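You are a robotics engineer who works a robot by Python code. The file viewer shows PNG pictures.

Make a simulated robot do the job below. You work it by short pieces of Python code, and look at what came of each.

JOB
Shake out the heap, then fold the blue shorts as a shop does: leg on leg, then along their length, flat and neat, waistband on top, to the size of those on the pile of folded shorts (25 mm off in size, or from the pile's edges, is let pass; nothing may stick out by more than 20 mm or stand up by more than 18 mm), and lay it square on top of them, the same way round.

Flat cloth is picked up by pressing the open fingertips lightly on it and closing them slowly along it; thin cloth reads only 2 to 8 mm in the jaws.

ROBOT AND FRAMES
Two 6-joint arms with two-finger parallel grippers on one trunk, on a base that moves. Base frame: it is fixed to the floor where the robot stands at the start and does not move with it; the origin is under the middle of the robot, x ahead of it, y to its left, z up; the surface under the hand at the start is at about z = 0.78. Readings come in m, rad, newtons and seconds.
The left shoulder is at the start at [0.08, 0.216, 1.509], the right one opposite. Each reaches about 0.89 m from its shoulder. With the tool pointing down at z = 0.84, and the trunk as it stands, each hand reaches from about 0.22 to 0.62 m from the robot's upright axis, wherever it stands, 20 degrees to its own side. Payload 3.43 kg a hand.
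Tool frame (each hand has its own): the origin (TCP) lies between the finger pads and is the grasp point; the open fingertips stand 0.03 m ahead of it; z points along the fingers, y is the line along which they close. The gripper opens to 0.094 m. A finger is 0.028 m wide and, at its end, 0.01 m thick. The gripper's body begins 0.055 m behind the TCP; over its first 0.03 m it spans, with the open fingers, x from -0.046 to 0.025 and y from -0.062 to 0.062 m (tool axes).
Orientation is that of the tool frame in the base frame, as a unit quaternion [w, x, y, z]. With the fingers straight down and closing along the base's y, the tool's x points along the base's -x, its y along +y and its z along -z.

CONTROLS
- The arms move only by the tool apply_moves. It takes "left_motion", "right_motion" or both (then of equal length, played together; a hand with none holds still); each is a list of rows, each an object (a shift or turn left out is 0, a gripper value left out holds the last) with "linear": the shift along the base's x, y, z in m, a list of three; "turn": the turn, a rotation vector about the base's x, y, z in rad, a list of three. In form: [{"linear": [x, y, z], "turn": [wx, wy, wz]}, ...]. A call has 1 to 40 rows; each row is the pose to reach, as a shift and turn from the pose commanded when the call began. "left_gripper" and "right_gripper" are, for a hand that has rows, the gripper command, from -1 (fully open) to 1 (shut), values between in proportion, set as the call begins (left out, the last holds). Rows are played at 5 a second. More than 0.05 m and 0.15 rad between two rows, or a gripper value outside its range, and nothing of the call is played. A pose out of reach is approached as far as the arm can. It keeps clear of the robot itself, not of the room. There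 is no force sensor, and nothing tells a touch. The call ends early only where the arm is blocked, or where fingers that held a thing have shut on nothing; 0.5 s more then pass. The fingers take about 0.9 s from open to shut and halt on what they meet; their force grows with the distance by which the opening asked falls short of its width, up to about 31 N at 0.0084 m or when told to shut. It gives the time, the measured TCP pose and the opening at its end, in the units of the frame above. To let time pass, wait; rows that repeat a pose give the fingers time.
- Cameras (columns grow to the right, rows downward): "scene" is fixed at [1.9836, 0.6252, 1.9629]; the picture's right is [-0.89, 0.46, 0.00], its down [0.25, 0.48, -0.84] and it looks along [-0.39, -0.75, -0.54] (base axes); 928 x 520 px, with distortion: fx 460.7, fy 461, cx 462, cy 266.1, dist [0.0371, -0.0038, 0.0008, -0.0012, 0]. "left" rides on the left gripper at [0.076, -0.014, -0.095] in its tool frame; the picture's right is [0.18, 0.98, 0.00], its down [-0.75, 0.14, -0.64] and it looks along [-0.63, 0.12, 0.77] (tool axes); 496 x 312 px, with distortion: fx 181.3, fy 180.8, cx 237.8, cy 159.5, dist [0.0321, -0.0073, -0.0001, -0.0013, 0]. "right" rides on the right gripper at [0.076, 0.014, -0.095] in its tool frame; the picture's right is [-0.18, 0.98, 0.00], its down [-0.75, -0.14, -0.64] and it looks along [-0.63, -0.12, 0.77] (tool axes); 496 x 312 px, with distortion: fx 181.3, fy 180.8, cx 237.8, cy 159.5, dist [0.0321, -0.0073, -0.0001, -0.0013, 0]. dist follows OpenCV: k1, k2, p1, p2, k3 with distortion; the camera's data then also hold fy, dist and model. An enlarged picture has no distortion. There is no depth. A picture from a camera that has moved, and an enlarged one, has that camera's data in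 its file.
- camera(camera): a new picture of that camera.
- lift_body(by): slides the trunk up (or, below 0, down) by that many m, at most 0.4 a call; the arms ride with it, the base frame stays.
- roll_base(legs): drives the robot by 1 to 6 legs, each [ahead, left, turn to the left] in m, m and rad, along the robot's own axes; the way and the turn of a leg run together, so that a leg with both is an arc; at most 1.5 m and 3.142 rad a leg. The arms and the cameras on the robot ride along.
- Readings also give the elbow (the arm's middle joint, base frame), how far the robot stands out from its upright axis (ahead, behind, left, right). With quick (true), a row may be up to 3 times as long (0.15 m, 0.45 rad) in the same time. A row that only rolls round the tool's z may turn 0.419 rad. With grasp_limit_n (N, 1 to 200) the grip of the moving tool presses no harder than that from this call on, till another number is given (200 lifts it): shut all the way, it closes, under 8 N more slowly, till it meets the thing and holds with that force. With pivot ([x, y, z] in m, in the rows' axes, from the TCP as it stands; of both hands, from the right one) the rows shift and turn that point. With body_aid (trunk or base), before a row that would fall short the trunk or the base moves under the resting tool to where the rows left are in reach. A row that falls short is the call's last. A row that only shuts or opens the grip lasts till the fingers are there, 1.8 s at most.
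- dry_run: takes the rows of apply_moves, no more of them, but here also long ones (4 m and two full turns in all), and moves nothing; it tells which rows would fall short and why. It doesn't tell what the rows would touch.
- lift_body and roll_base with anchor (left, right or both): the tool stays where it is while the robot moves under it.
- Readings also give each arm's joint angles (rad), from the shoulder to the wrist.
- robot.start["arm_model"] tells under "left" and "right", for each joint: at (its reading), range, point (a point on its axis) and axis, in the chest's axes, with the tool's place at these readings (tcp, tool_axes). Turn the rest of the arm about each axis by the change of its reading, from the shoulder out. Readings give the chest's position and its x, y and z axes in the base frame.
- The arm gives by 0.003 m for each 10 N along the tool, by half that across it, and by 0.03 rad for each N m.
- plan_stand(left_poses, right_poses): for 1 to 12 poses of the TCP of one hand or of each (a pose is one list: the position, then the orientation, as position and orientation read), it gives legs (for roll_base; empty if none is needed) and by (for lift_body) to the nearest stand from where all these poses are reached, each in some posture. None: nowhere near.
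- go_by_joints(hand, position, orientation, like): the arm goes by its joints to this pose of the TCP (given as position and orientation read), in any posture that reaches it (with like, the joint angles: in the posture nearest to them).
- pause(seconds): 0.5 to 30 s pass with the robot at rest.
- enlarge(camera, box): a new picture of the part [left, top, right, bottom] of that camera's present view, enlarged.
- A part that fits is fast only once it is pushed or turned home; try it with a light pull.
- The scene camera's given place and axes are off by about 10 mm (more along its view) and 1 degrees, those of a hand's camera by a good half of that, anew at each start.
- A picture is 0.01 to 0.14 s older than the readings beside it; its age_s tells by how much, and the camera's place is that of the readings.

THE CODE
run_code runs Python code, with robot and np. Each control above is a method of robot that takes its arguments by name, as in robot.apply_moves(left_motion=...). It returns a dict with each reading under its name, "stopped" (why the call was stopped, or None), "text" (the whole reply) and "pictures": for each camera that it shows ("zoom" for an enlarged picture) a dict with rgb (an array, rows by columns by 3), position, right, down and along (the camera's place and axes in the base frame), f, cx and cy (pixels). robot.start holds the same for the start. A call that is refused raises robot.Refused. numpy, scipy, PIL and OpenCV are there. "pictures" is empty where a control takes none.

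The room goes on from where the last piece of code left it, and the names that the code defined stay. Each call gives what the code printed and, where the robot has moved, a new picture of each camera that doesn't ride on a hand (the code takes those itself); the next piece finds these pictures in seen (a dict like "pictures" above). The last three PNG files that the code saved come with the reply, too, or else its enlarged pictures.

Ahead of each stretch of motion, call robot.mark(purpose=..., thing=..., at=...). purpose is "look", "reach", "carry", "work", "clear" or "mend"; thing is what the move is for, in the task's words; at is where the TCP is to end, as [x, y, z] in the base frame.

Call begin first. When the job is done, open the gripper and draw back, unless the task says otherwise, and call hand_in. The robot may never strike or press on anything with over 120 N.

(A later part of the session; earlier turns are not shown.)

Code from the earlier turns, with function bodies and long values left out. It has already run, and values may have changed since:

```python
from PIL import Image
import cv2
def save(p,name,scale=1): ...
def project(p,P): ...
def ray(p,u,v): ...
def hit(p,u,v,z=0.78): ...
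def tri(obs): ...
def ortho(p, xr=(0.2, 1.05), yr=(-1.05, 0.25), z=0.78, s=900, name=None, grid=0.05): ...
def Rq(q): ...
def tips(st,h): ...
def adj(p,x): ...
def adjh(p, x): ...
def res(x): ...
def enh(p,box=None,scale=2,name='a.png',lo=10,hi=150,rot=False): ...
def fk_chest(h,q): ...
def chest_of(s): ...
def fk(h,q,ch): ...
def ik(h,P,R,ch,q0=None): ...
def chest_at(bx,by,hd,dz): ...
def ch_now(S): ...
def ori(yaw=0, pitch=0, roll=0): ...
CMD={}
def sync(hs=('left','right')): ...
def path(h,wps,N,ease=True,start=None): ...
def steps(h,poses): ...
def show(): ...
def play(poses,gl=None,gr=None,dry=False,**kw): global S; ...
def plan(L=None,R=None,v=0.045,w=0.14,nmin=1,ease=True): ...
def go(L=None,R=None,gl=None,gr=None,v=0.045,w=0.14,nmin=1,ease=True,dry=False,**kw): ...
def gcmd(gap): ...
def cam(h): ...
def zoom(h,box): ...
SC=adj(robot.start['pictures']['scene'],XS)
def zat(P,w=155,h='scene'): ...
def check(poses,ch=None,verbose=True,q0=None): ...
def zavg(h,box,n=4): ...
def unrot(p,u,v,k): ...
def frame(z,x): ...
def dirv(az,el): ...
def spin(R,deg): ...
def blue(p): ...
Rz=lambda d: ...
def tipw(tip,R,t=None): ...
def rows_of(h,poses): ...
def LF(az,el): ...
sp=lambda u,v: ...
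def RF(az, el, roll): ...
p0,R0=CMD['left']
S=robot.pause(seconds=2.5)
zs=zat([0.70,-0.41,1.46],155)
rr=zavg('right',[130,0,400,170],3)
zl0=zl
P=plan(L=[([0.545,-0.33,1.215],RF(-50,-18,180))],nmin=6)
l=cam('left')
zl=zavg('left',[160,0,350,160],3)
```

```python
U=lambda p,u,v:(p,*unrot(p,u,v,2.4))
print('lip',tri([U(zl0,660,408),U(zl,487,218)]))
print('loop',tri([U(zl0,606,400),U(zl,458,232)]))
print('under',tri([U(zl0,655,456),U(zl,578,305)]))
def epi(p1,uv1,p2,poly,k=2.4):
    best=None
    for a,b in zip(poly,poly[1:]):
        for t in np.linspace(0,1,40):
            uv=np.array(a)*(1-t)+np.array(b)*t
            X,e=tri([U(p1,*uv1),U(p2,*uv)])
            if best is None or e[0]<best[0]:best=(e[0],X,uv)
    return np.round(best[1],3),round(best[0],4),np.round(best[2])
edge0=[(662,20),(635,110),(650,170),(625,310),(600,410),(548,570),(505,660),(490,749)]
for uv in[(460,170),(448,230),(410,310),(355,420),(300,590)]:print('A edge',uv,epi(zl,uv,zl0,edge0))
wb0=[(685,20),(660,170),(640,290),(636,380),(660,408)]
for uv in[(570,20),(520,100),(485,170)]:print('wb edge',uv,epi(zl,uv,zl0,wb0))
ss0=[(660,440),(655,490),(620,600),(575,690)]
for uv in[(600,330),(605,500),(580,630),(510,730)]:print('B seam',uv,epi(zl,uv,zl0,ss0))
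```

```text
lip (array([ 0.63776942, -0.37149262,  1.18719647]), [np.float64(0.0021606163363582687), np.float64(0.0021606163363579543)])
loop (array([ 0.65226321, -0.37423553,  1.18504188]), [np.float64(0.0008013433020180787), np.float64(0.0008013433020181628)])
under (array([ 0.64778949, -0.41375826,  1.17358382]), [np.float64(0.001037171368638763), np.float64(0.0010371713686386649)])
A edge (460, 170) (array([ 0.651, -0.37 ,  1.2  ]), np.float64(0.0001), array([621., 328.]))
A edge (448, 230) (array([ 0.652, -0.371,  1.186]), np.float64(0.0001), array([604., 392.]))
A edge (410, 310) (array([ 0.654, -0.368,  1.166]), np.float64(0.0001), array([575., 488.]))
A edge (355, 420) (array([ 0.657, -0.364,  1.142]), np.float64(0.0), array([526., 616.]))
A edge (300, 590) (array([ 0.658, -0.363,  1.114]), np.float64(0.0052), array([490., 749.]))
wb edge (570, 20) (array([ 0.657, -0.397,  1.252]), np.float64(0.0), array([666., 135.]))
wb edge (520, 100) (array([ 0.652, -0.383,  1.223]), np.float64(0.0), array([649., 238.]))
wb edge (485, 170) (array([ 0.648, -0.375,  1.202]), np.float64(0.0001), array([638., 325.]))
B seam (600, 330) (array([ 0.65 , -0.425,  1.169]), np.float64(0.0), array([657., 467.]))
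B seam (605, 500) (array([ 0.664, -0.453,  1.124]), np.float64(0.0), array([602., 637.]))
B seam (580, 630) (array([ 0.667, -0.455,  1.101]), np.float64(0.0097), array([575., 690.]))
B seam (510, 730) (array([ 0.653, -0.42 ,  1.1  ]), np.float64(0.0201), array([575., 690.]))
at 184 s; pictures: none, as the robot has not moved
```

```python
RL=RF(-60,-10,180);nL=dirv(30,0)
def fi(p,g=0.055): return (np.array(p)-nL*(g/2+0.005)-RL[:,2]*0.03+np.array([0.0015,0.0005,0.002]),RL)
P=plan(L=[fi([0.625,-0.385,1.145]),fi([0.655,-0.40,1.138]),fi([0.682,-0.397,1.14])],v=0.028);check(P)
robot.mark(purpose='reach',thing='blue shorts, second waist corner',at=[float(a) for a in fi([0.682,-0.392,1.2])[0]])
play(P)
zl2=zavg('left',[140,40,370,200],3);enh(zl2,None,2.4,'l.png',lo=0,hi=80,rot=True)
zs=zat([0.66,-0.35,1.2],155);enh(zs,None,1.4,'b.png',hi=120)
```

```text
left N 7 err 0.0000 margin 0.43 dq 0.14 qmin [-0.3  -0.02  0.    1.58  0.71 -1.03 -1.09] qmax [-0.27  0.23  0.    2.14  1.12 -0.86 -0.62] elbow zmin 1.12
left [0.6388, -0.3869, 1.1451] err [-0.0018  0.0003 -0.0021] 0.008 gap 0.0546 q [-0.271, 0.227, 0.0, 1.576, 1.131, -0.88, -1.11] el [0.233, -0.127, 1.144]
right [0.703, -0.4303, 1.5285] err [ 0.     -0.     -0.0006] 0.004 gap 0.005 q [0.093, 1.033, 0.0, 1.785, 0.853, -1.855, -0.972] el [0.45, -0.556, 1.335]
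t 186.0 stopped None base [0.0393, -0.3118, 0.003] chest z 1.4887
at 188 s; pictures: scene, l.png, b.png
```

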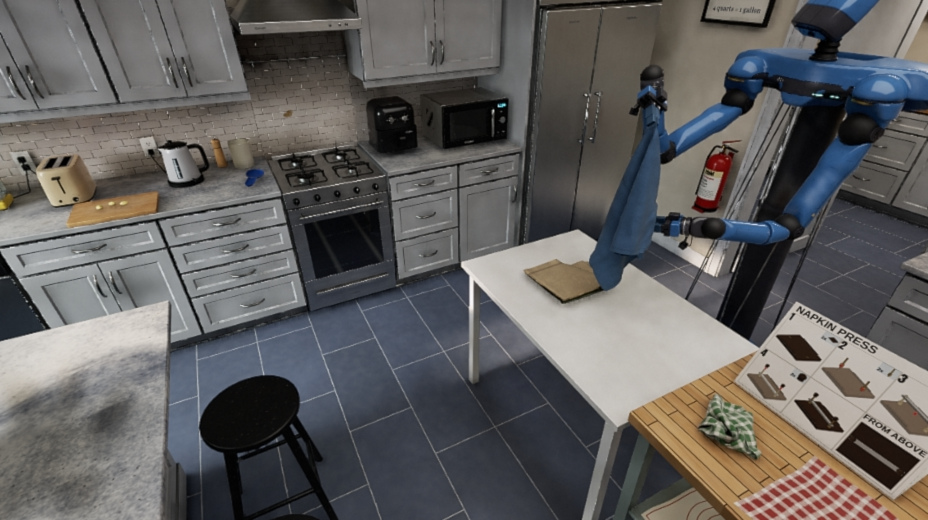

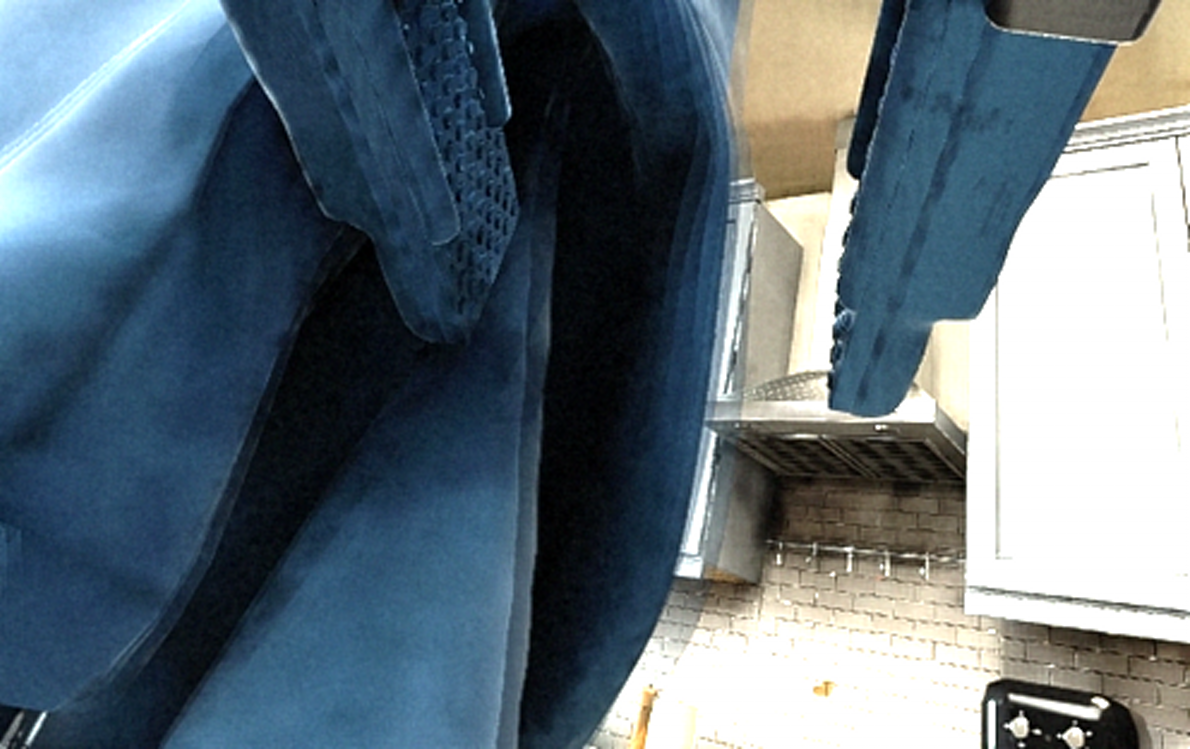

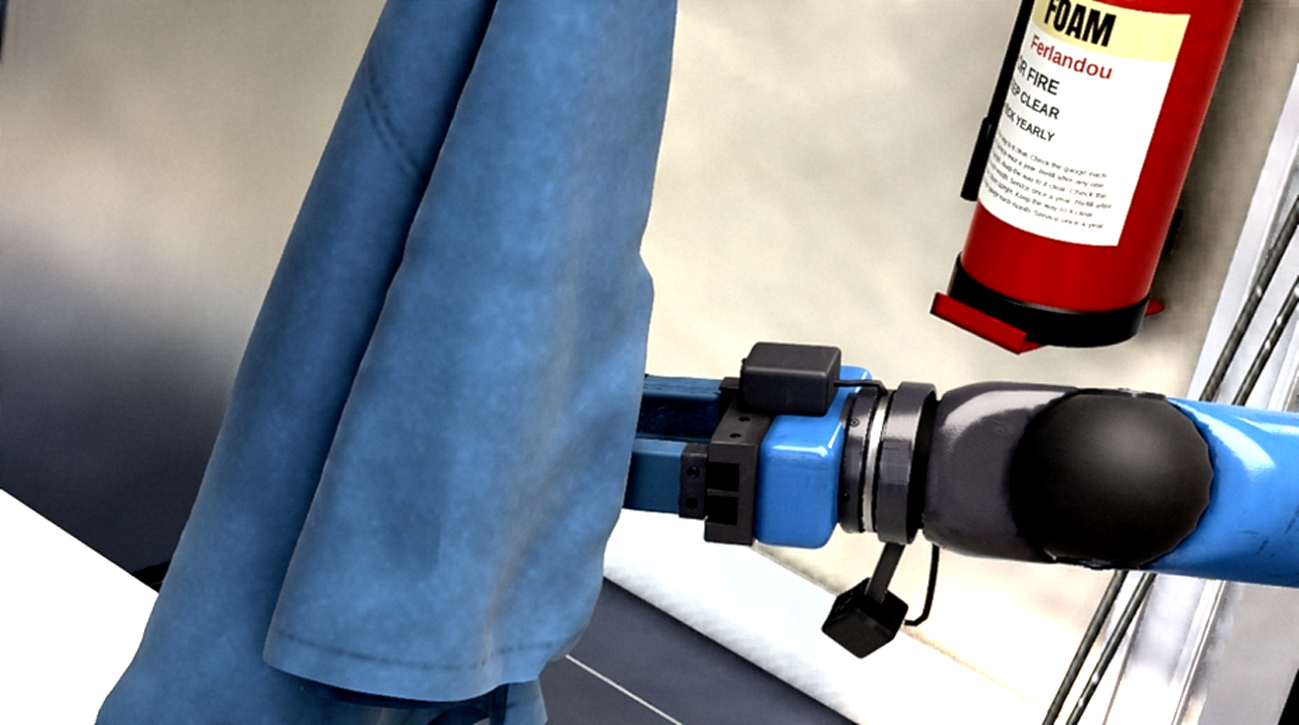

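```python
zl2=zavg('left',[160,90,340,220],1);enh(zl2,None,2.4,'l.png',lo=0,hi=80,rot=True)
im=np.array(Image.open('l.png'))
H,W=zl2['rgb'].shape[:2]
for X in[[0.638,-0.371,1.187],[0.652,-0.374,1.185],[0.648,-0.414,1.174],[0.658,-0.371,1.187]]:
    u,v=project(zl2,X);cv2.circle(im,(int((W-1-u)*2.4),int((H-1-v)*2.4)),5,(255,0,0),1)
Image.fromarray(im).save('l.png')
```

```text
at 190 s; pictures: l.png
```

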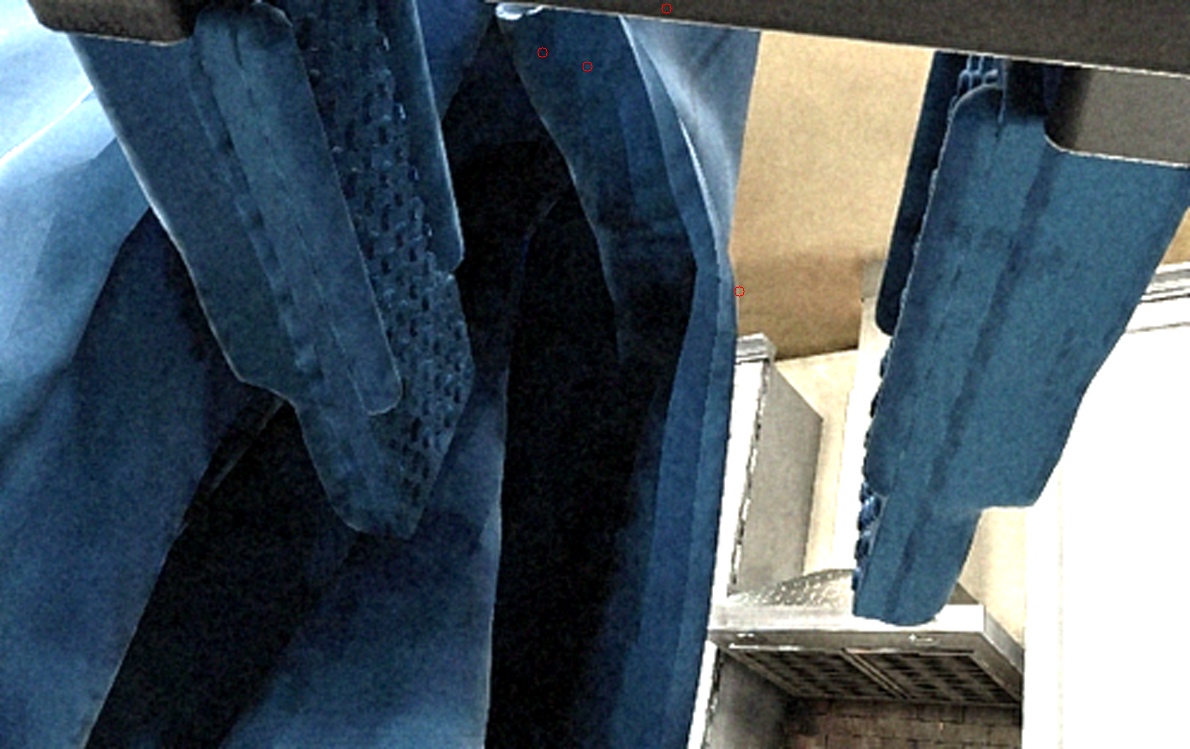

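```python
pL=np.array(S['left_position']);RLm=Rq(S['left_orientation'])
for uv in[(500,12),(545,10),(520,70),(620,320),(725,270),(690,150)]:
    for z in(1.187,1.175):
        X=hit(zl2,*unrot(zl2,*uv,2.4),z);print(uv,z,np.round(X,3),np.round(RLm.T@(X-pL),3))
```

```text
(500, 12) 1.187 [ 0.659 -0.363  1.187] [-0.039  0.03  -0.018]
(500, 12) 1.175 [ 0.649 -0.356  1.175] [-0.026  0.024 -0.027]
(545, 10) 1.187 [ 0.653 -0.365  1.187] [-0.039  0.023 -0.019]
(545, 10) 1.175 [ 0.644 -0.358  1.175] [-0.025  0.019 -0.028]
(520, 70) 1.187 [ 0.663 -0.373  1.187] [-0.041  0.028 -0.008]
(520, 70) 1.175 [ 0.653 -0.364  1.175] [-0.027  0.023 -0.018]
(620, 320) 1.187 [ 0.686 -0.433  1.187] [-0.052  0.019  0.055]
(620, 320) 1.175 [ 0.673 -0.417  1.175] [-0.037  0.015  0.037]
(725, 270) 1.187 [ 0.658 -0.424  1.187] [-0.049 -0.001  0.034]
(725, 270) 1.175 [ 0.648 -0.409  1.175] [-0.034 -0.003  0.019]
(690, 150) 1.187 [ 0.649 -0.395  1.187] [-0.043  0.005  0.005]
(690, 150) 1.175 [ 0.64  -0.384  1.175] [-0.029  0.002 -0.007]
at 190 s; pictures: none, as the robot has not moved
```

```python
p0,R0=CMD['left']
c=np.array([0,0.047,0.005]);C=p0+R0@c
R1=RF(-86,-10,180)
p1=C-R1@np.array([0,0.047,-0.003])+np.array([0.003,0.003,0.018])
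P=plan(L=[(p1,R1)],nmin=5);check(P);play(P)
zl2=zoom('left',[160,70,340,200]);enh(zl2,None,2.4,'l.png',lo=0,hi=80,rot=True)
zs=zat([0.66,-0.35,1.2],155);enh(zs,None,1.4,'b.png',hi=120)
```

```text
left N 5 err 0.0000 margin 0.61 dq 0.13 qmin [-0.25  0.26  0.    1.29  1.17 -1.4  -1.35] qmax [-0.15  0.46  0.    1.55  1.36 -0.96 -1.14] elbow zmin 1.15
left [0.6382, -0.3714, 1.1615] err [-0.0019 -0.0002 -0.0023] 0.009 gap 0.0546 q [-0.148, 0.452, 0.0, 1.292, 1.361, -1.398, -1.367] el [0.309, -0.124, 1.179]
right [0.7028, -0.4303, 1.5286] err [-0.0002 -0.     -0.0005] 0.004 gap 0.005 q [0.093, 1.033, 0.0, 1.785, 0.853, -1.855, -0.972] el [0.45, -0.556, 1.335]
t 191.3 stopped None base [0.0393, -0.3118, 0.003] chest z 1.4888
at 193 s; pictures: scene, l.png, b.png
```

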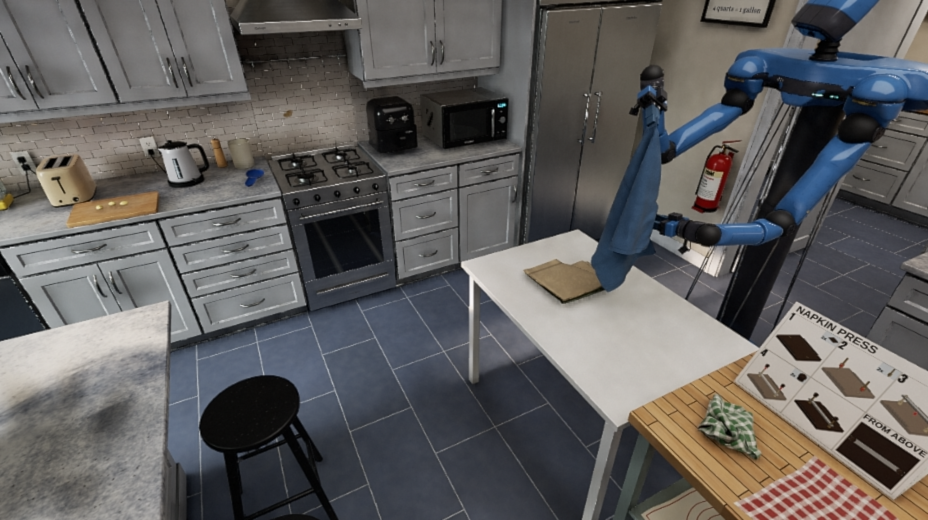

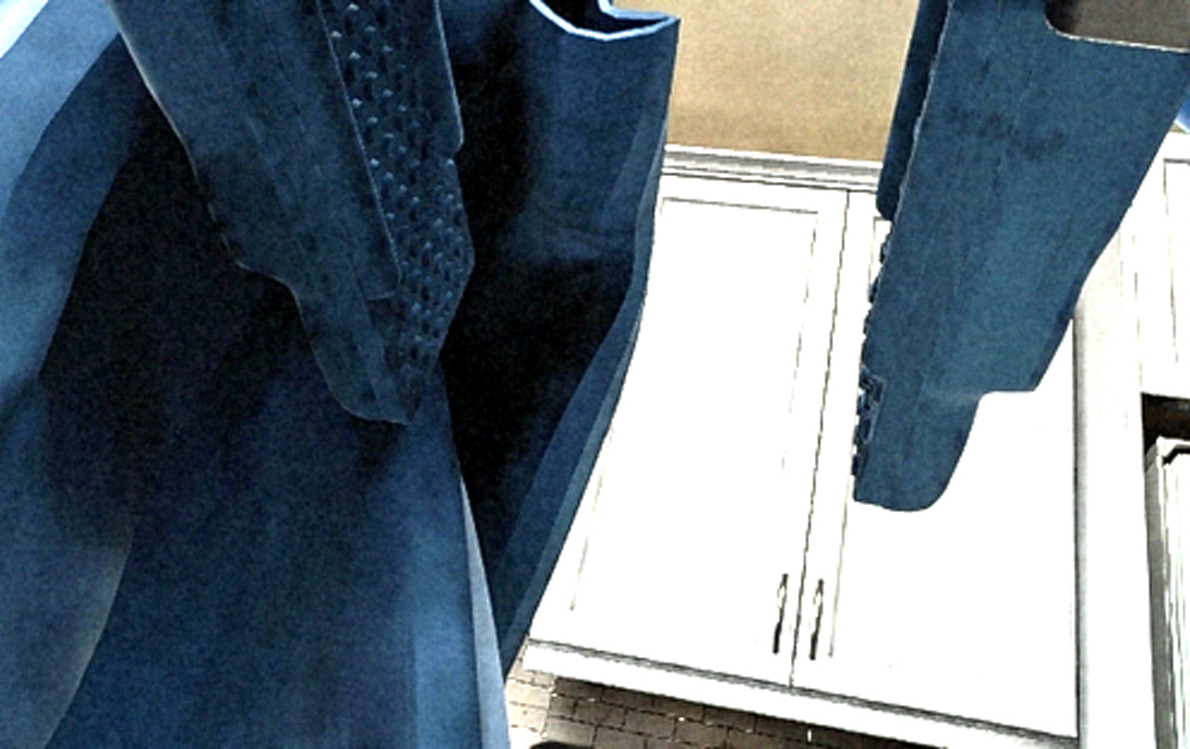

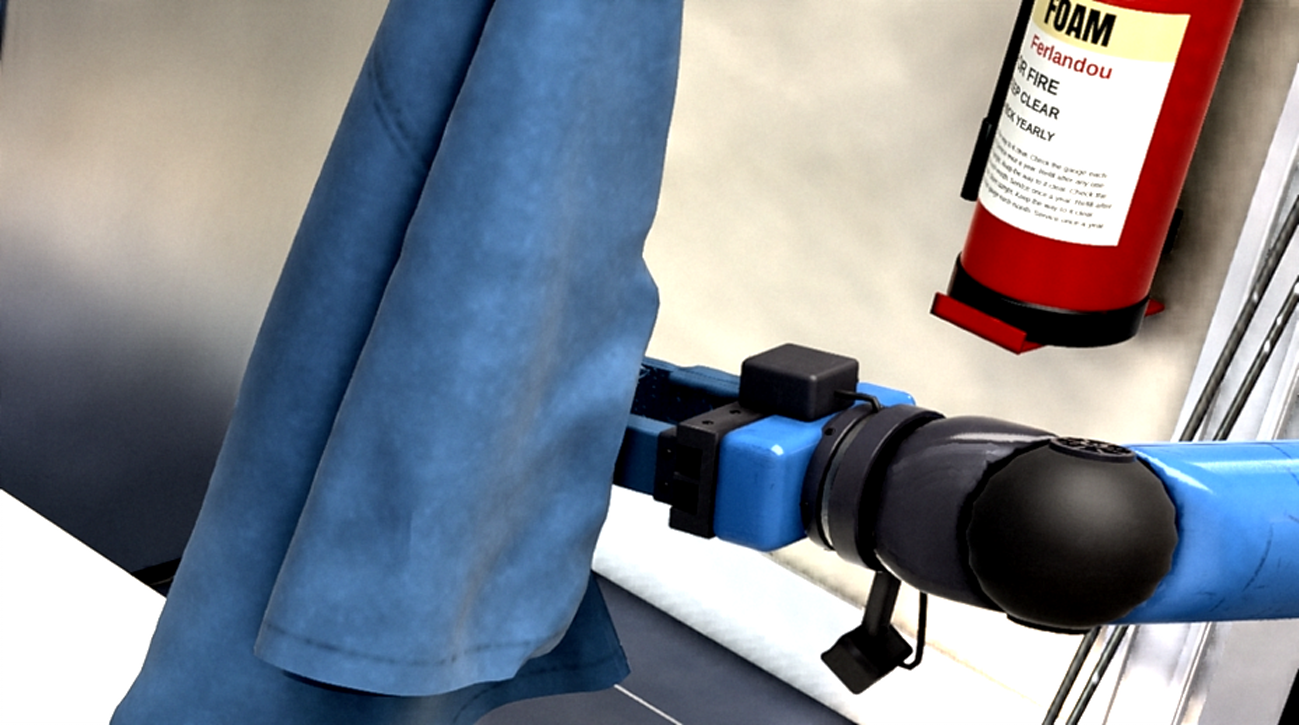

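```python
pL=np.array(S['left_position']);RLm=Rq(S['left_orientation'])
X=hit(zl2,*unrot(zl2,610,38,2.4),1.184);t=RLm.T@(X-pL);print(X,t)
p0,R0=CMD['left']
d=R0@np.array([t[0]-0.016,0.004,np.clip(t[2]+0.002,-0.012,0.012)]);print(d)
go(L=[(p0+d,R0)],v=0.02)
zl2=zoom('left',[160,70,340,200]);enh(zl2,None,2.4,'l.png',lo=0,hi=80,rot=True)
zs=zat([0.66,-0.35,1.2],155);enh(zs,None,1.4,'b.png',hi=120)
```

```text
[ 0.64818628 -0.36140093  1.184     ] [-0.02052867  0.01066115 -0.01307176]
[0.00367214 0.00482833 0.03789631]
left [0.6425, -0.3664, 1.199] err [-0.0012 -0.0001 -0.0027] 0.007 gap 0.0546 q [-0.138, 0.475, 0.0, 1.374, 1.346, -1.431, -1.264] el [0.316, -0.122, 1.184]
right [0.703, -0.4304, 1.5286] err [ 0.     -0.0001 -0.0005] 0.007 gap 0.005 q [0.093, 1.033, 0.0, 1.785, 0.853, -1.855, -0.972] el [0.45, -0.557, 1.335]
t 194.3 stopped None base [0.0393, -0.3118, 0.003] chest z 1.4887
at 196 s; pictures: scene, l.png, b.png
```

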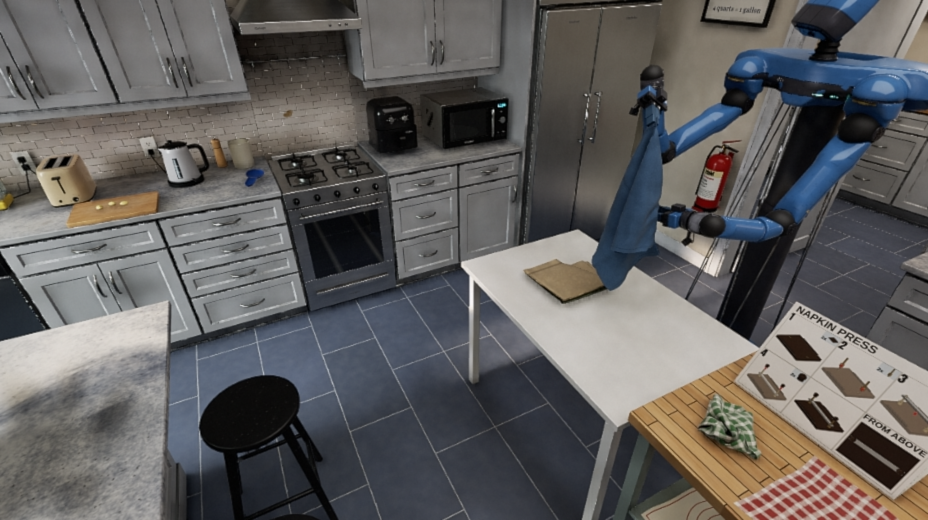

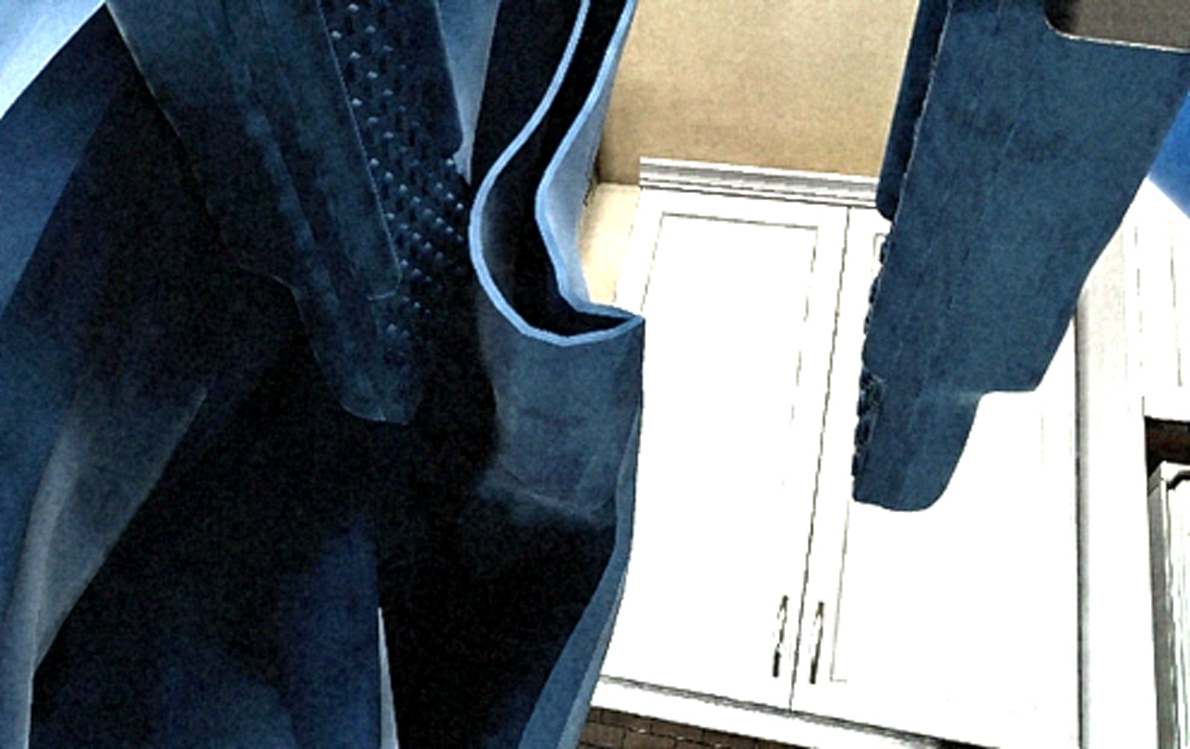

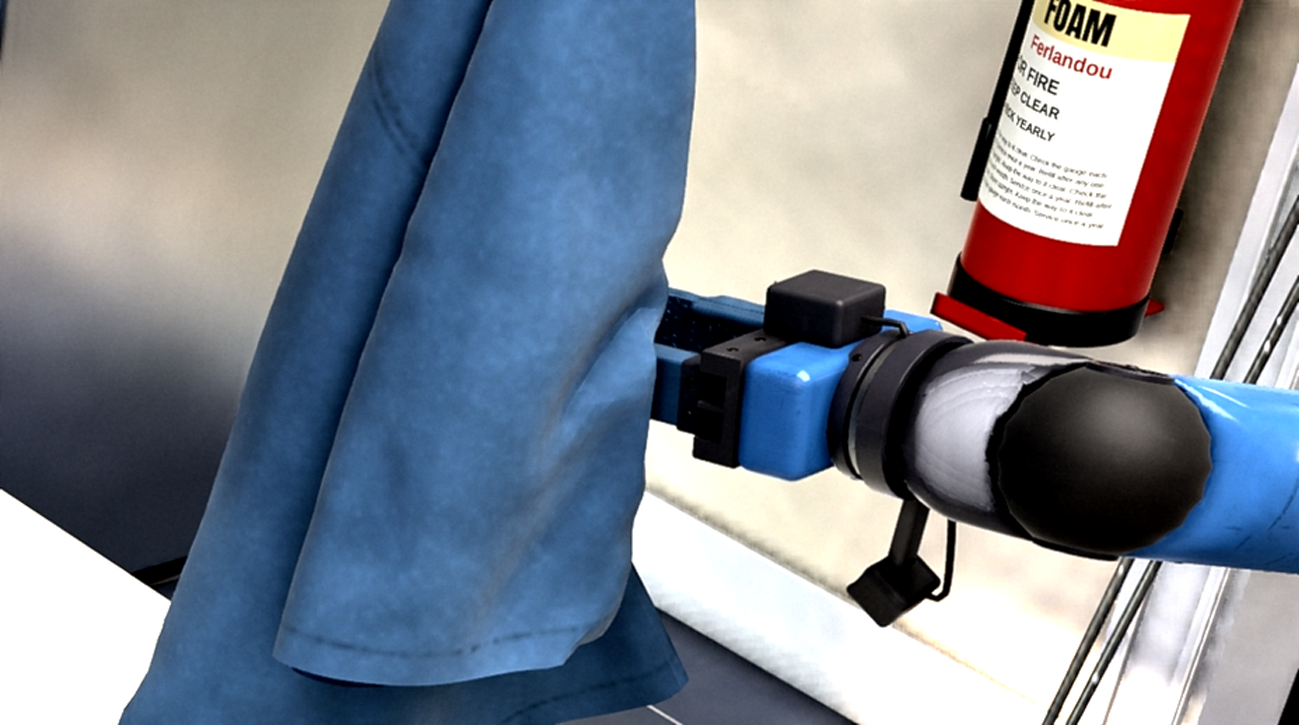

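```python
go(L=[(CMD['left'][0],None)],gl=1,nmin=1)
Lw=[tipw([0.65,-0.30,1.23],RF(-55,-20,160),1),tipw([0.68,-0.20,1.31],RF(-25,-28,125),2),tipw([0.70,-0.14,1.39],RF(0,-35,90),3)]
Rw=[tipw([0.72,-0.42,1.49],RF(32,-28,175),1),tipw([0.71,-0.44,1.45],RF(14,-30,130),2),tipw([0.70,-0.46,1.39],RF(0,-35,90),3)]
P=plan(L=Lw,R=Rw,nmin=20);o=check(P)
print('hand dist',np.round([np.linalg.norm(a[0]+a[1][:,2]*0.03-b[0]-b[1][:,2]*0.03) for a,b in zip(P['left'],P['right'])],2))
r=play(P,dry=True)
if 'every row' in r['text'] and S['left_finger_gap']>0.003:
    robot.mark(purpose='work',thing='blue shorts: spread the waistband',at=[float(a) for a in Lw[-1][0]])
    play(P)
    zs=zat([0.70,-0.30,1.2],380);enh(zs,None,1.4,'b.png',hi=150)
    rr=cam('right');enh(rr,None,2.4,'r.png',hi=130)
    l=cam('left');enh(l,None,2.4,'l.png',hi=130)
```

```text
left [0.6424, -0.3668, 1.1997] err [-0.0013 -0.0005 -0.002 ] 0.012 gap 0.0037 q [-0.138, 0.476, 0.0, 1.379, 1.339, -1.433, -1.257] el [0.317, -0.123, 1.184]
right [0.7031, -0.4304, 1.5284] err [ 0.0001 -0.0001 -0.0007] 0.006 gap 0.005 q [0.093, 1.033, 0.0, 1.785, 0.853, -1.855, -0.972] el [0.45, -0.556, 1.335]
t 198.7 stopped None base [0.0393, -0.3118, 0.003] chest z 1.4887
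left N 27 err 0.0000 margin 0.13 dq 0.07 qmin [-0.13  0.26  0.    1.43 -0.1  -1.88 -1.54] qmax [-0.03  0.7   0.    2.19  1.32 -1.32 -1.05] elbow zmin 1.15
right N 27 err 0.0000 margin 0.13 dq 0.12 qmin [-0.17  0.7   0.    1.79 -0.15 -1.88 -0.92] qmax [ 0.09  1.03  0.    2.14  0.84 -1.83  1.63] elbow zmin 1.23
hand dist [0.33 0.32 0.32 0.32 0.32 0.31 0.31 0.3  0.3  0.29 0.29 0.29 0.28 0.28
 0.28 0.28 0.28 0.28 0.28 0.29 0.29 0.3  0.3  0.31 0.31 0.32 0.32]
every row is in reach
left [0.674, -0.1405, 1.4049] err [-0.0014 -0.0005 -0.0023] 0.013 gap 0.0031 q [-0.12, 0.689, 0.0, 2.147, -0.105, -1.89, -1.543] el [0.377, -0.1259, 1.233]
right [0.6754, -0.4592, 1.4067] err [-0.      0.0008 -0.0005] 0.001 gap 0.005 q [-0.173, 0.693, 0.0, 2.138, -0.154, -1.876, 1.625] el [0.377, -0.482, 1.234]
t 205.6 stopped None base [0.0393, -0.3118, 0.001] chest z 1.4887
at 208 s; pictures: scene, b.png, r.png, l.png
```

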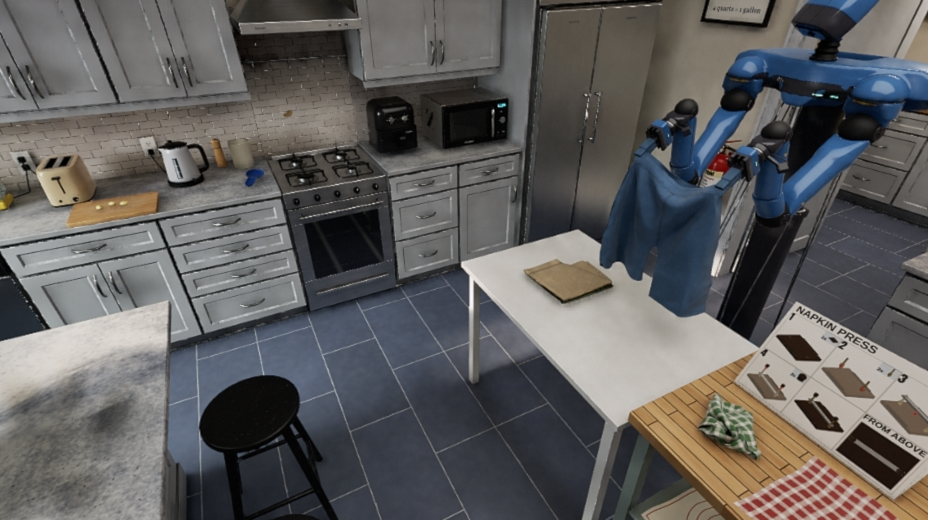

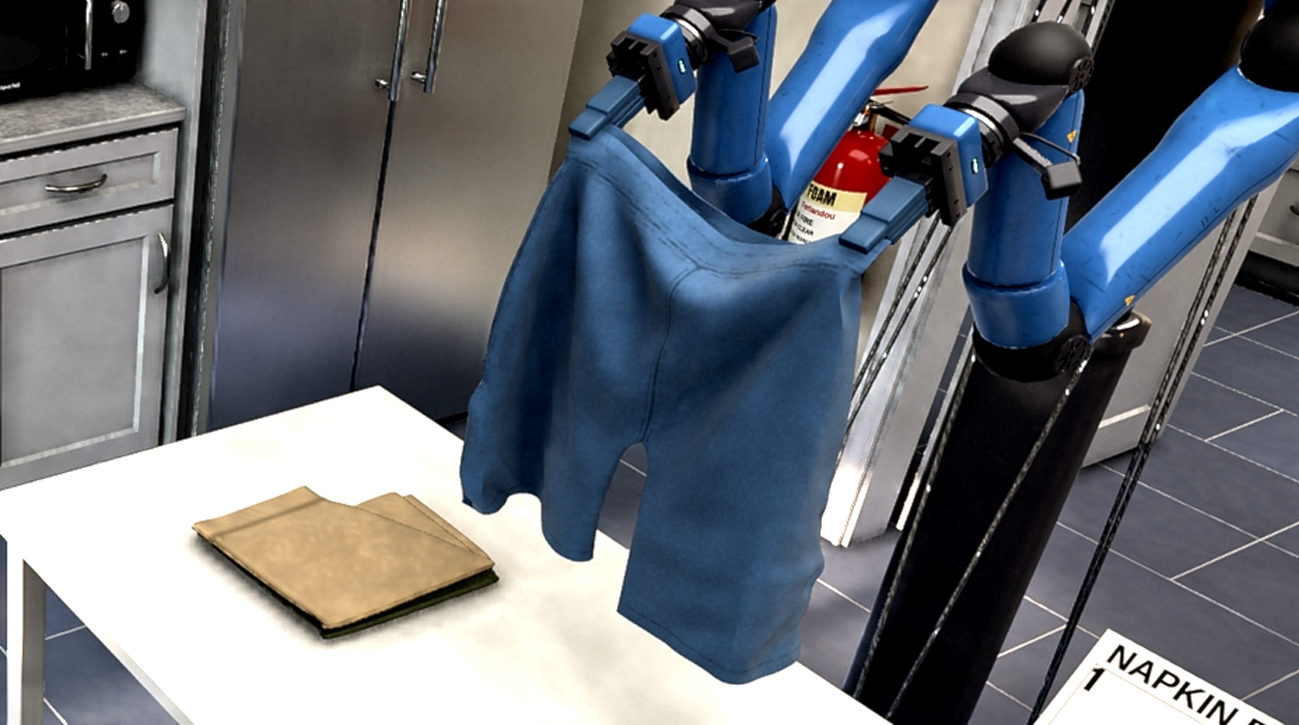

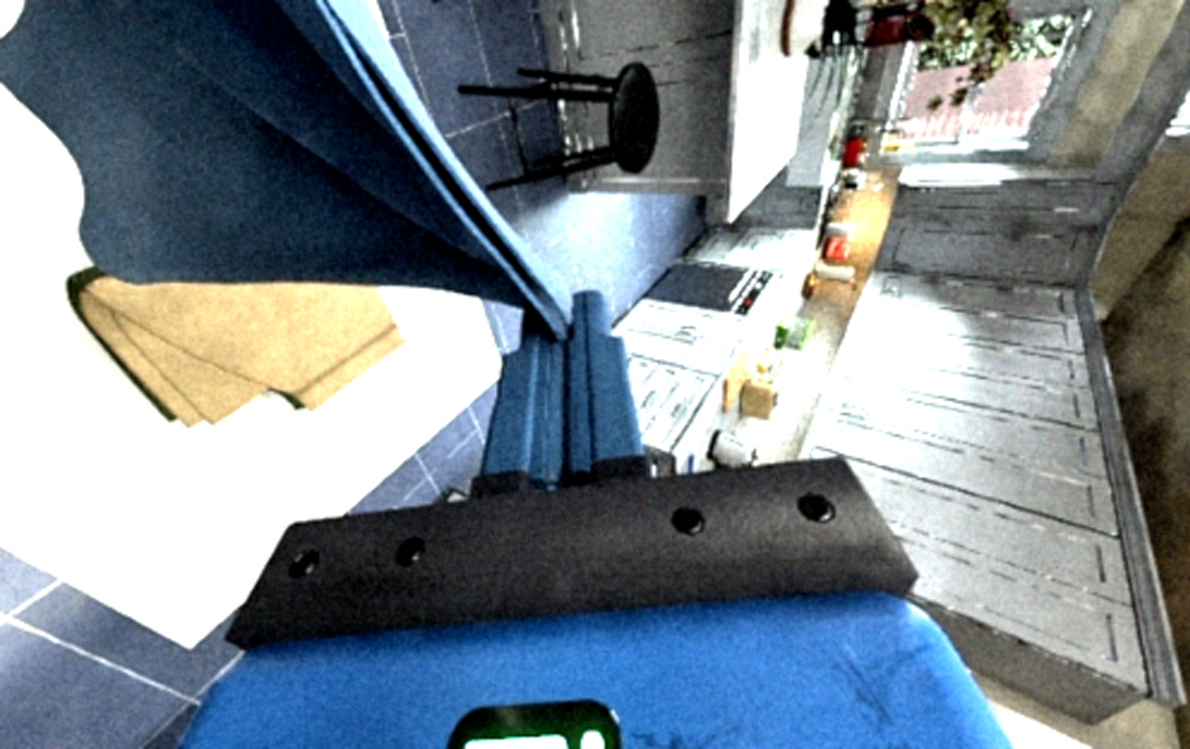

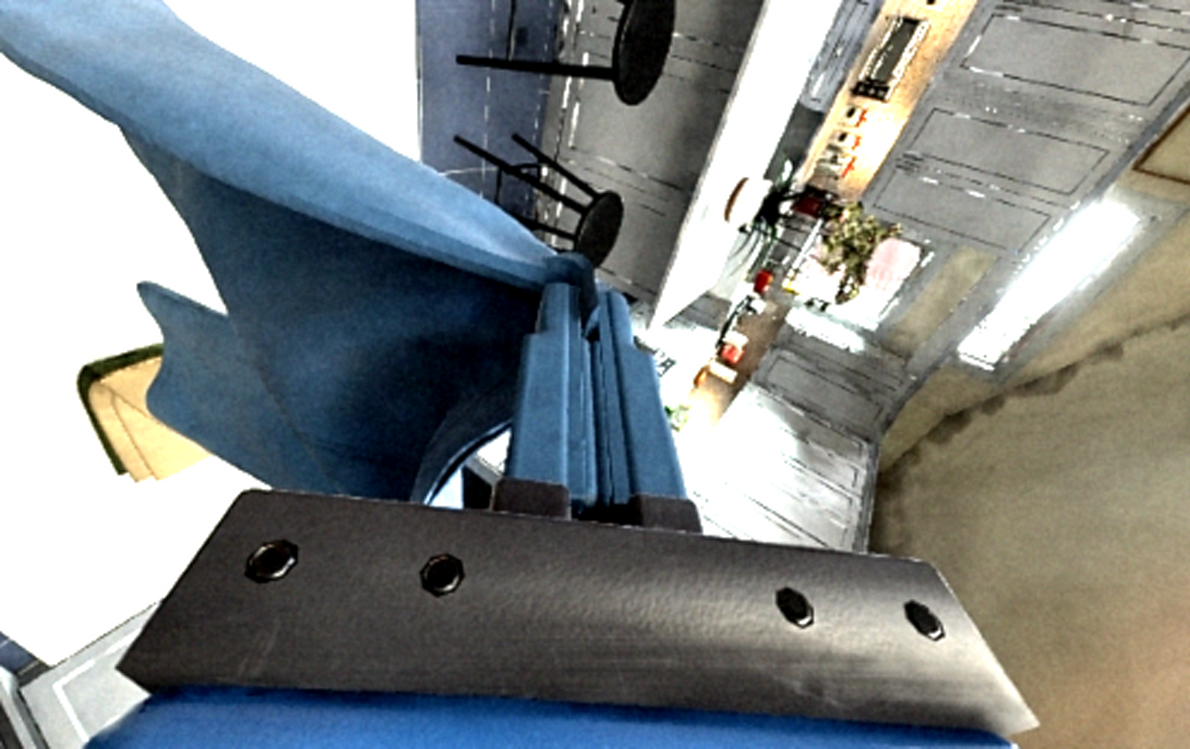

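```python
RS=RF(0,-40,90)
robot.mark(purpose='work',thing='blue shorts: shake out',at=[0.74,-0.13,1.42])
go(L=[tipw([0.76,-0.129,1.40],RS)],R=[tipw([0.76,-0.471,1.40],RS)],v=0.03)
off=[[0.03,0,0.07],[0.03,0,0.07],[-0.01,0,-0.03],[0.04,0,0.07],[-0.01,0,-0.03],[0.04,0,0.07],[-0.01,0,-0.03],[0,0,0],[0,0,0]]
P={h:[(CMD[h][0]+np.array(o),CMD[h][1]) for o in off] for h in('left','right')};check(P)
play(P,quick=True)
S=robot.pause(seconds=1.5);show()
zs=zat([0.76,-0.30,1.17],380);enh(zs,None,1.4,'b.png',hi=150)
```

```text
left [0.7366, -0.1292, 1.4162] err [-0.0004 -0.0002 -0.0031] 0.012 gap 0.0031 q [-0.077, 0.846, 0.0, 1.868, -0.065, -1.848, -1.546] el [0.414, -0.118, 1.276]
right [0.7368, -0.471, 1.4188] err [-0.0002  0.     -0.0005] 0.007 gap 0.005 q [-0.119, 0.852, 0.0, 1.862, -0.094, -1.848, 1.627] el [0.416, -0.491, 1.278]
t 210.4 stopped None base [0.0393, -0.3118, 0.003] chest z 1.4887
left N 9 err 0.0000 margin 0.14 dq 0.31 qmin [-0.08  0.77  0.    1.64 -0.06 -1.87 -1.54] qmax [-0.07  1.08  0.    1.91 -0.05 -1.81 -1.54] elbow zmin 1.25
right N 9 err 0.0000 margin 0.14 dq 0.31 qmin [-0.12  0.77  0.    1.63 -0.1  -1.87  1.62] qmax [-0.11  1.08  0.    1.91 -0.09 -1.81  1.63] elbow zmin 1.25
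left [0.7358, -0.1295, 1.417] err [-0.0012 -0.0005 -0.0023] 0.012 gap 0.0031 q [-0.079, 0.846, 0.0, 1.873, -0.066, -1.854, -1.546] el [0.414, -0.118, 1.276]
right [0.7363, -0.4713, 1.42] err [-0.0007 -0.0003  0.0007] 0.007 gap 0.005 q [-0.119, 0.853, 0.0, 1.866, -0.094, -1.854, 1.627] el [0.416, -0.491, 1.279]
t 214.0 stopped None base [0.0393, -0.3118, 0.003] chest z 1.4887
left [0.7348, -0.129, 1.4175] err [-0.0022  0.     -0.0018] 0.011 gap 0.0031 q [-0.077, 0.846, 0.0, 1.873, -0.065, -1.855, -1.548] el [0.415, -0.118, 1.276]
right [0.7357, -0.4712, 1.4204] err [-0.0013 -0.0002  0.0011] 0.007 gap 0.005 q [-0.119, 0.853, 0.0, 1.866, -0.094, -1.854, 1.627] el [0.416, -0.491, 1.279]
t 215.8 stopped None base [0.0393, -0.3118, 0.003] chest z 1.4887
at 217 s; pictures: scene, b.png
```

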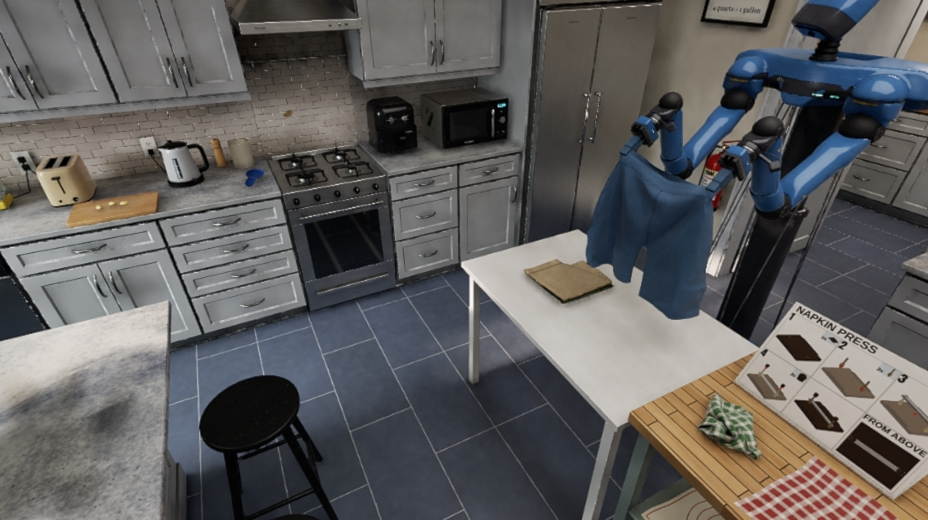

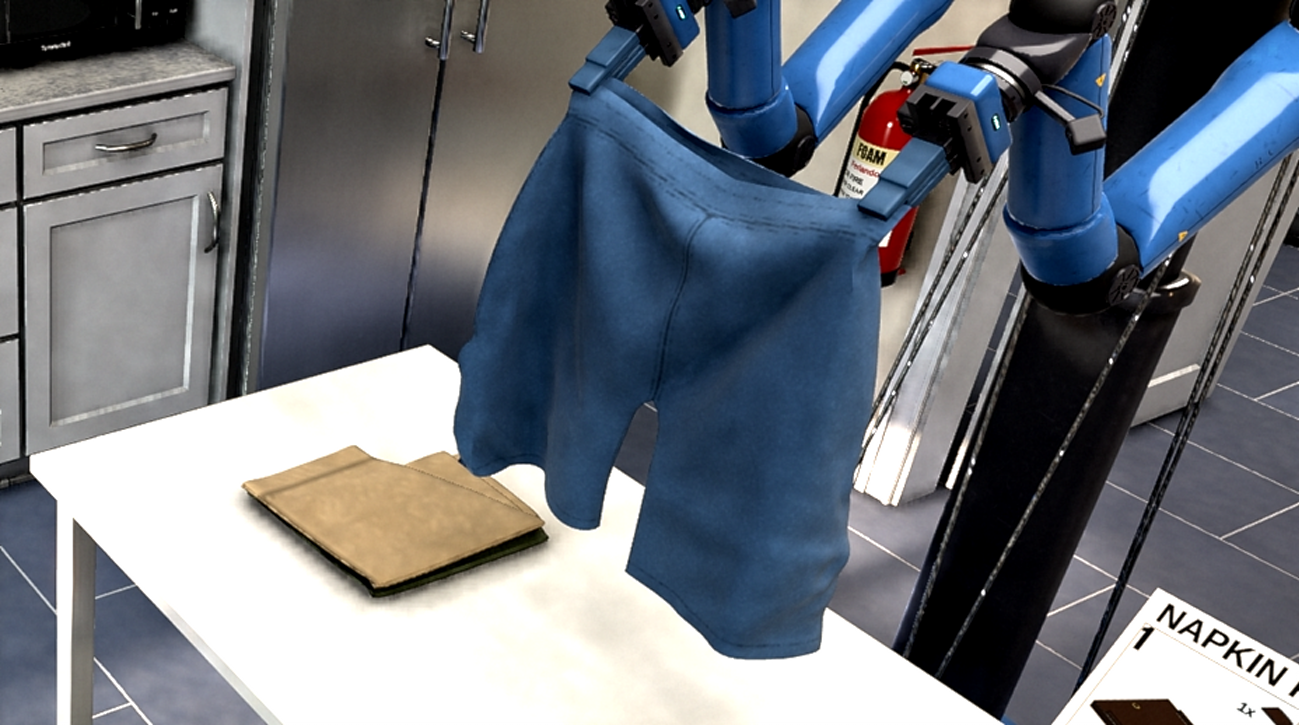

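```python
def hitx(p,u,v,x):
    d=ray(p,u,v);return p['position']+d*(x-p['position'][0])/d[0]
for n,uv in dict(crotch=(652,402),innerL=(627,570),innerR=(600,527),outL=(820,650),outR=(462,460),wbc=(720,172),wbb=(705,215)).items():
    print(n,np.round(hitx(zs,uv[0]/1.4,uv[1]/1.4,0.765),3))
def search(poses,stands,q0s,ret=False):
    res=[]
    for stn in stands:
        ch=chest_at(*stn);worst=0;mm=9;dmin=9;el=9
        Q={};pts={}
        for h,ps in poses.items():
            q=np.array(q0s[h],float);Q[h]=[];pts[h]=[]
            for p,R in ps:
                q,e,m=ik(h,p,R,ch,q);worst=max(worst,e);mm=min(mm,m,q[3]-0.3);Q[h].append(q)
                a=fk(h,q,ch);pts[h].append([a[2][1],a[2][3],a[2][5],a[0]]);el=min(el,a[2][3][2])
            if worst>0.01:break
        if worst>0.01: continue
        if len(poses)==2:
            t=np.linspace(0,1,5)[:,None]
            for A_,B_ in zip(pts['left'],pts['right']):
                a=np.vstack([A_[i]*(1-t)+A_[i+1]*t for i in range(3)]);b=np.vstack([B_[i]*(1-t)+B_[i+1]*t for i in range(3)])
                dmin=min(dmin,np.linalg.norm(a[:,None]-b[None],axis=2).min())
        res.append((round(mm,2),round(dmin,2),round(el,2),round(worst,4),tuple(np.round(stn,2))))
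    return sorted(res,reverse=True)
def TF(zdir,xdir): return frame(zdir,xdir)
# lay-down: tools point toward +y and down, tool x toward the robot
def lay(ytip,z,lean,inL=0,outR=0):
    RLq=frame([np.sin(np.radians(inL)),np.sin(np.radians(lean)),-np.cos(np.radians(lean))],[-1,0,0])
    RRq=frame([np.sin(np.radians(outR)),np.sin(np.radians(lean)),-np.cos(np.radians(lean))],[-1,0,0])
    return tipw([0.605,ytip,z],RLq),tipw([0.955,ytip,z],RRq)
ks=[lay(0.0,1.27,60,15,25),lay(-0.2,1.05,55,10,15),lay(-0.44,0.80,45,0,0)]
poses={'left':[k[0] for k in ks],'right':[k[1] for k in ks]}
q0s={'left':[0,0.5,0,1.5,-1,-1.5,0.3],'right':[0,0.8,0,1.0,0.8,-1.3,0.3]}
import itertools,time
t0=time.time()
stands=list(itertools.product([0.2,0.26,0.32],[-0.7,-0.6,-0.5,-0.4],np.radians([20,35,50]),[-0.1,-0.2,-0.3]))
for r_ in search(poses,stands,q0s)[:15]:print(r_)
print(time.time()-t0)
```

```text
crotch [ 0.765 -0.296  1.128]
innerL [ 0.765 -0.276  0.926]
innerR [ 0.765 -0.323  0.954]
outL [ 0.765 -0.045  0.982]
outR [ 0.765 -0.541  0.919]
wbc [ 0.765 -0.284  1.385]
wbb [ 0.765 -0.289  1.339]
(np.float64(0.33), np.float64(0.15), np.float64(1.07), np.float64(0.0), (np.float64(0.26), np.float64(-0.6), np.float64(0.87), np.float64(-0.1)))
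(np.float64(0.28), np.float64(0.12), np.float64(1.05), np.float64(0.0), (np.float64(0.32), np.float64(-0.6), np.float64(0.87), np.float64(-0.1)))
(np.float64(0.24), np.float64(0.17), np.float64(1.05), np.float64(0.0), (np.float64(0.32), np.float64(-0.7), np.float64(0.87), np.float64(-0.1)))
(np.float64(0.22), np.float64(0.08), np.float64(1.01), np.float64(0.0), (np.float64(0.2), np.float64(-0.6), np.float64(0.87), np.float64(-0.2)))
(np.float64(0.18), np.float64(0.16), np.float64(1.04), np.float64(0.0), (np.float64(0.32), np.float64(-0.6), np.float64(0.61), np.float64(-0.1)))
(np.float64(0.15), np.float64(0.13), np.float64(0.96), np.float64(0.0), (np.float64(0.32), np.float64(-0.7), np.float64(0.87), np.float64(-0.2)))
(np.float64(0.12), np.float64(0.11), np.float64(1.05), np.float64(0.0), (np.float64(0.32), np.float64(-0.5), np.float64(0.87), np.float64(-0.1)))
(np.float64(0.12), np.float64(0.06), np.float64(0.98), np.float64(0.0), (np.float64(0.26), np.float64(-0.6), np.float64(0.87), np.float64(-0.2)))
(np.float64(0.03), np.float64(0.17), np.float64(1.05), np.float64(0.0), (np.float64(0.26), np.float64(-0.5), np.float64(0.61), np.float64(-0.1)))
(np.float64(0.03), np.float64(0.04), np.float64(0.98), np.float64(0.0), (np.float64(0.26), np.float64(-0.5), np.float64(0.87), np.float64(-0.2)))
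(np.float64(0.02), np.float64(0.12), np.float64(1.05), np.float64(0.0), (np.float64(0.32), np.float64(-0.5), np.float64(0.61), np.float64(-0.1)))
(np.float64(0.02), np.float64(0.06), np.float64(0.96), np.float64(0.0), (np.float64(0.32), np.float64(-0.6), np.float64(0.87), np.float64(-0.2)))
(np.float64(0.01), np.float64(0.1), np.float64(0.99), np.float64(0.0), (np.float64(0.2), np.float64(-0.5), np.float64(0.61), np.float64(-0.2)))
(np.float64(0.0), np.float64(0.04), np.float64(0.96), np.float64(0.0075), (np.float64(0.32), np.float64(-0.5), np.float64(0.87), np.float64(-0.2)))
(np.float64(0.0), np.float64(0.04), np.float64(0.92), np.float64(0.0024), (np.float64(0.2), np.float64(-0.5), np.float64(0.87), np.float64(-0.3)))
5.950529098510742
at 217 s; pictures: none, as the robot has not moved
```

```python
print(S['text'])
zw=zoom('scene',[640,150,900,380]);enh(zw,None,1.5,'a.png',lo=0,hi=120)
enh(SC,[690,150,928,400],5,'b.png',lo=0,hi=120)
```

```text
t: 215.8
left_position: [0.7348, -0.129, 1.4175]
left_orientation: [0.294, 0.643, 0.641, 0.299]
left_finger_gap: 0.0031
left_joint angles: [-0.077, 0.846, 0.0, 1.873, -0.065, -1.855, -1.548]
left_elbow: [0.415, -0.118, 1.276]
right_position: [0.7357, -0.4712, 1.4204]
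right_orientation: [0.296, 0.643, 0.641, 0.298]
right_finger_gap: 0.005
right_joint angles: [-0.119, 0.853, 0.0, 1.866, -0.094, -1.854, 1.627]
right_elbow: [0.416, -0.491, 1.279]
trunk travel left (down, up): [-0.821, 0.019]
robot x, y, heading: [0.0393, -0.3118, 0.003]
stands out: [0.73, 0.36, 0.35, 0.35]
chest position: [0.0408, -0.3115, 1.4887]
chest axes: [[1.0, 0.0026, -0.0006], [-0.0026, 1.0, 0.0], [0.0006, 0.0, 1.0]]
at 220 s; pictures: a.png, b.png
```

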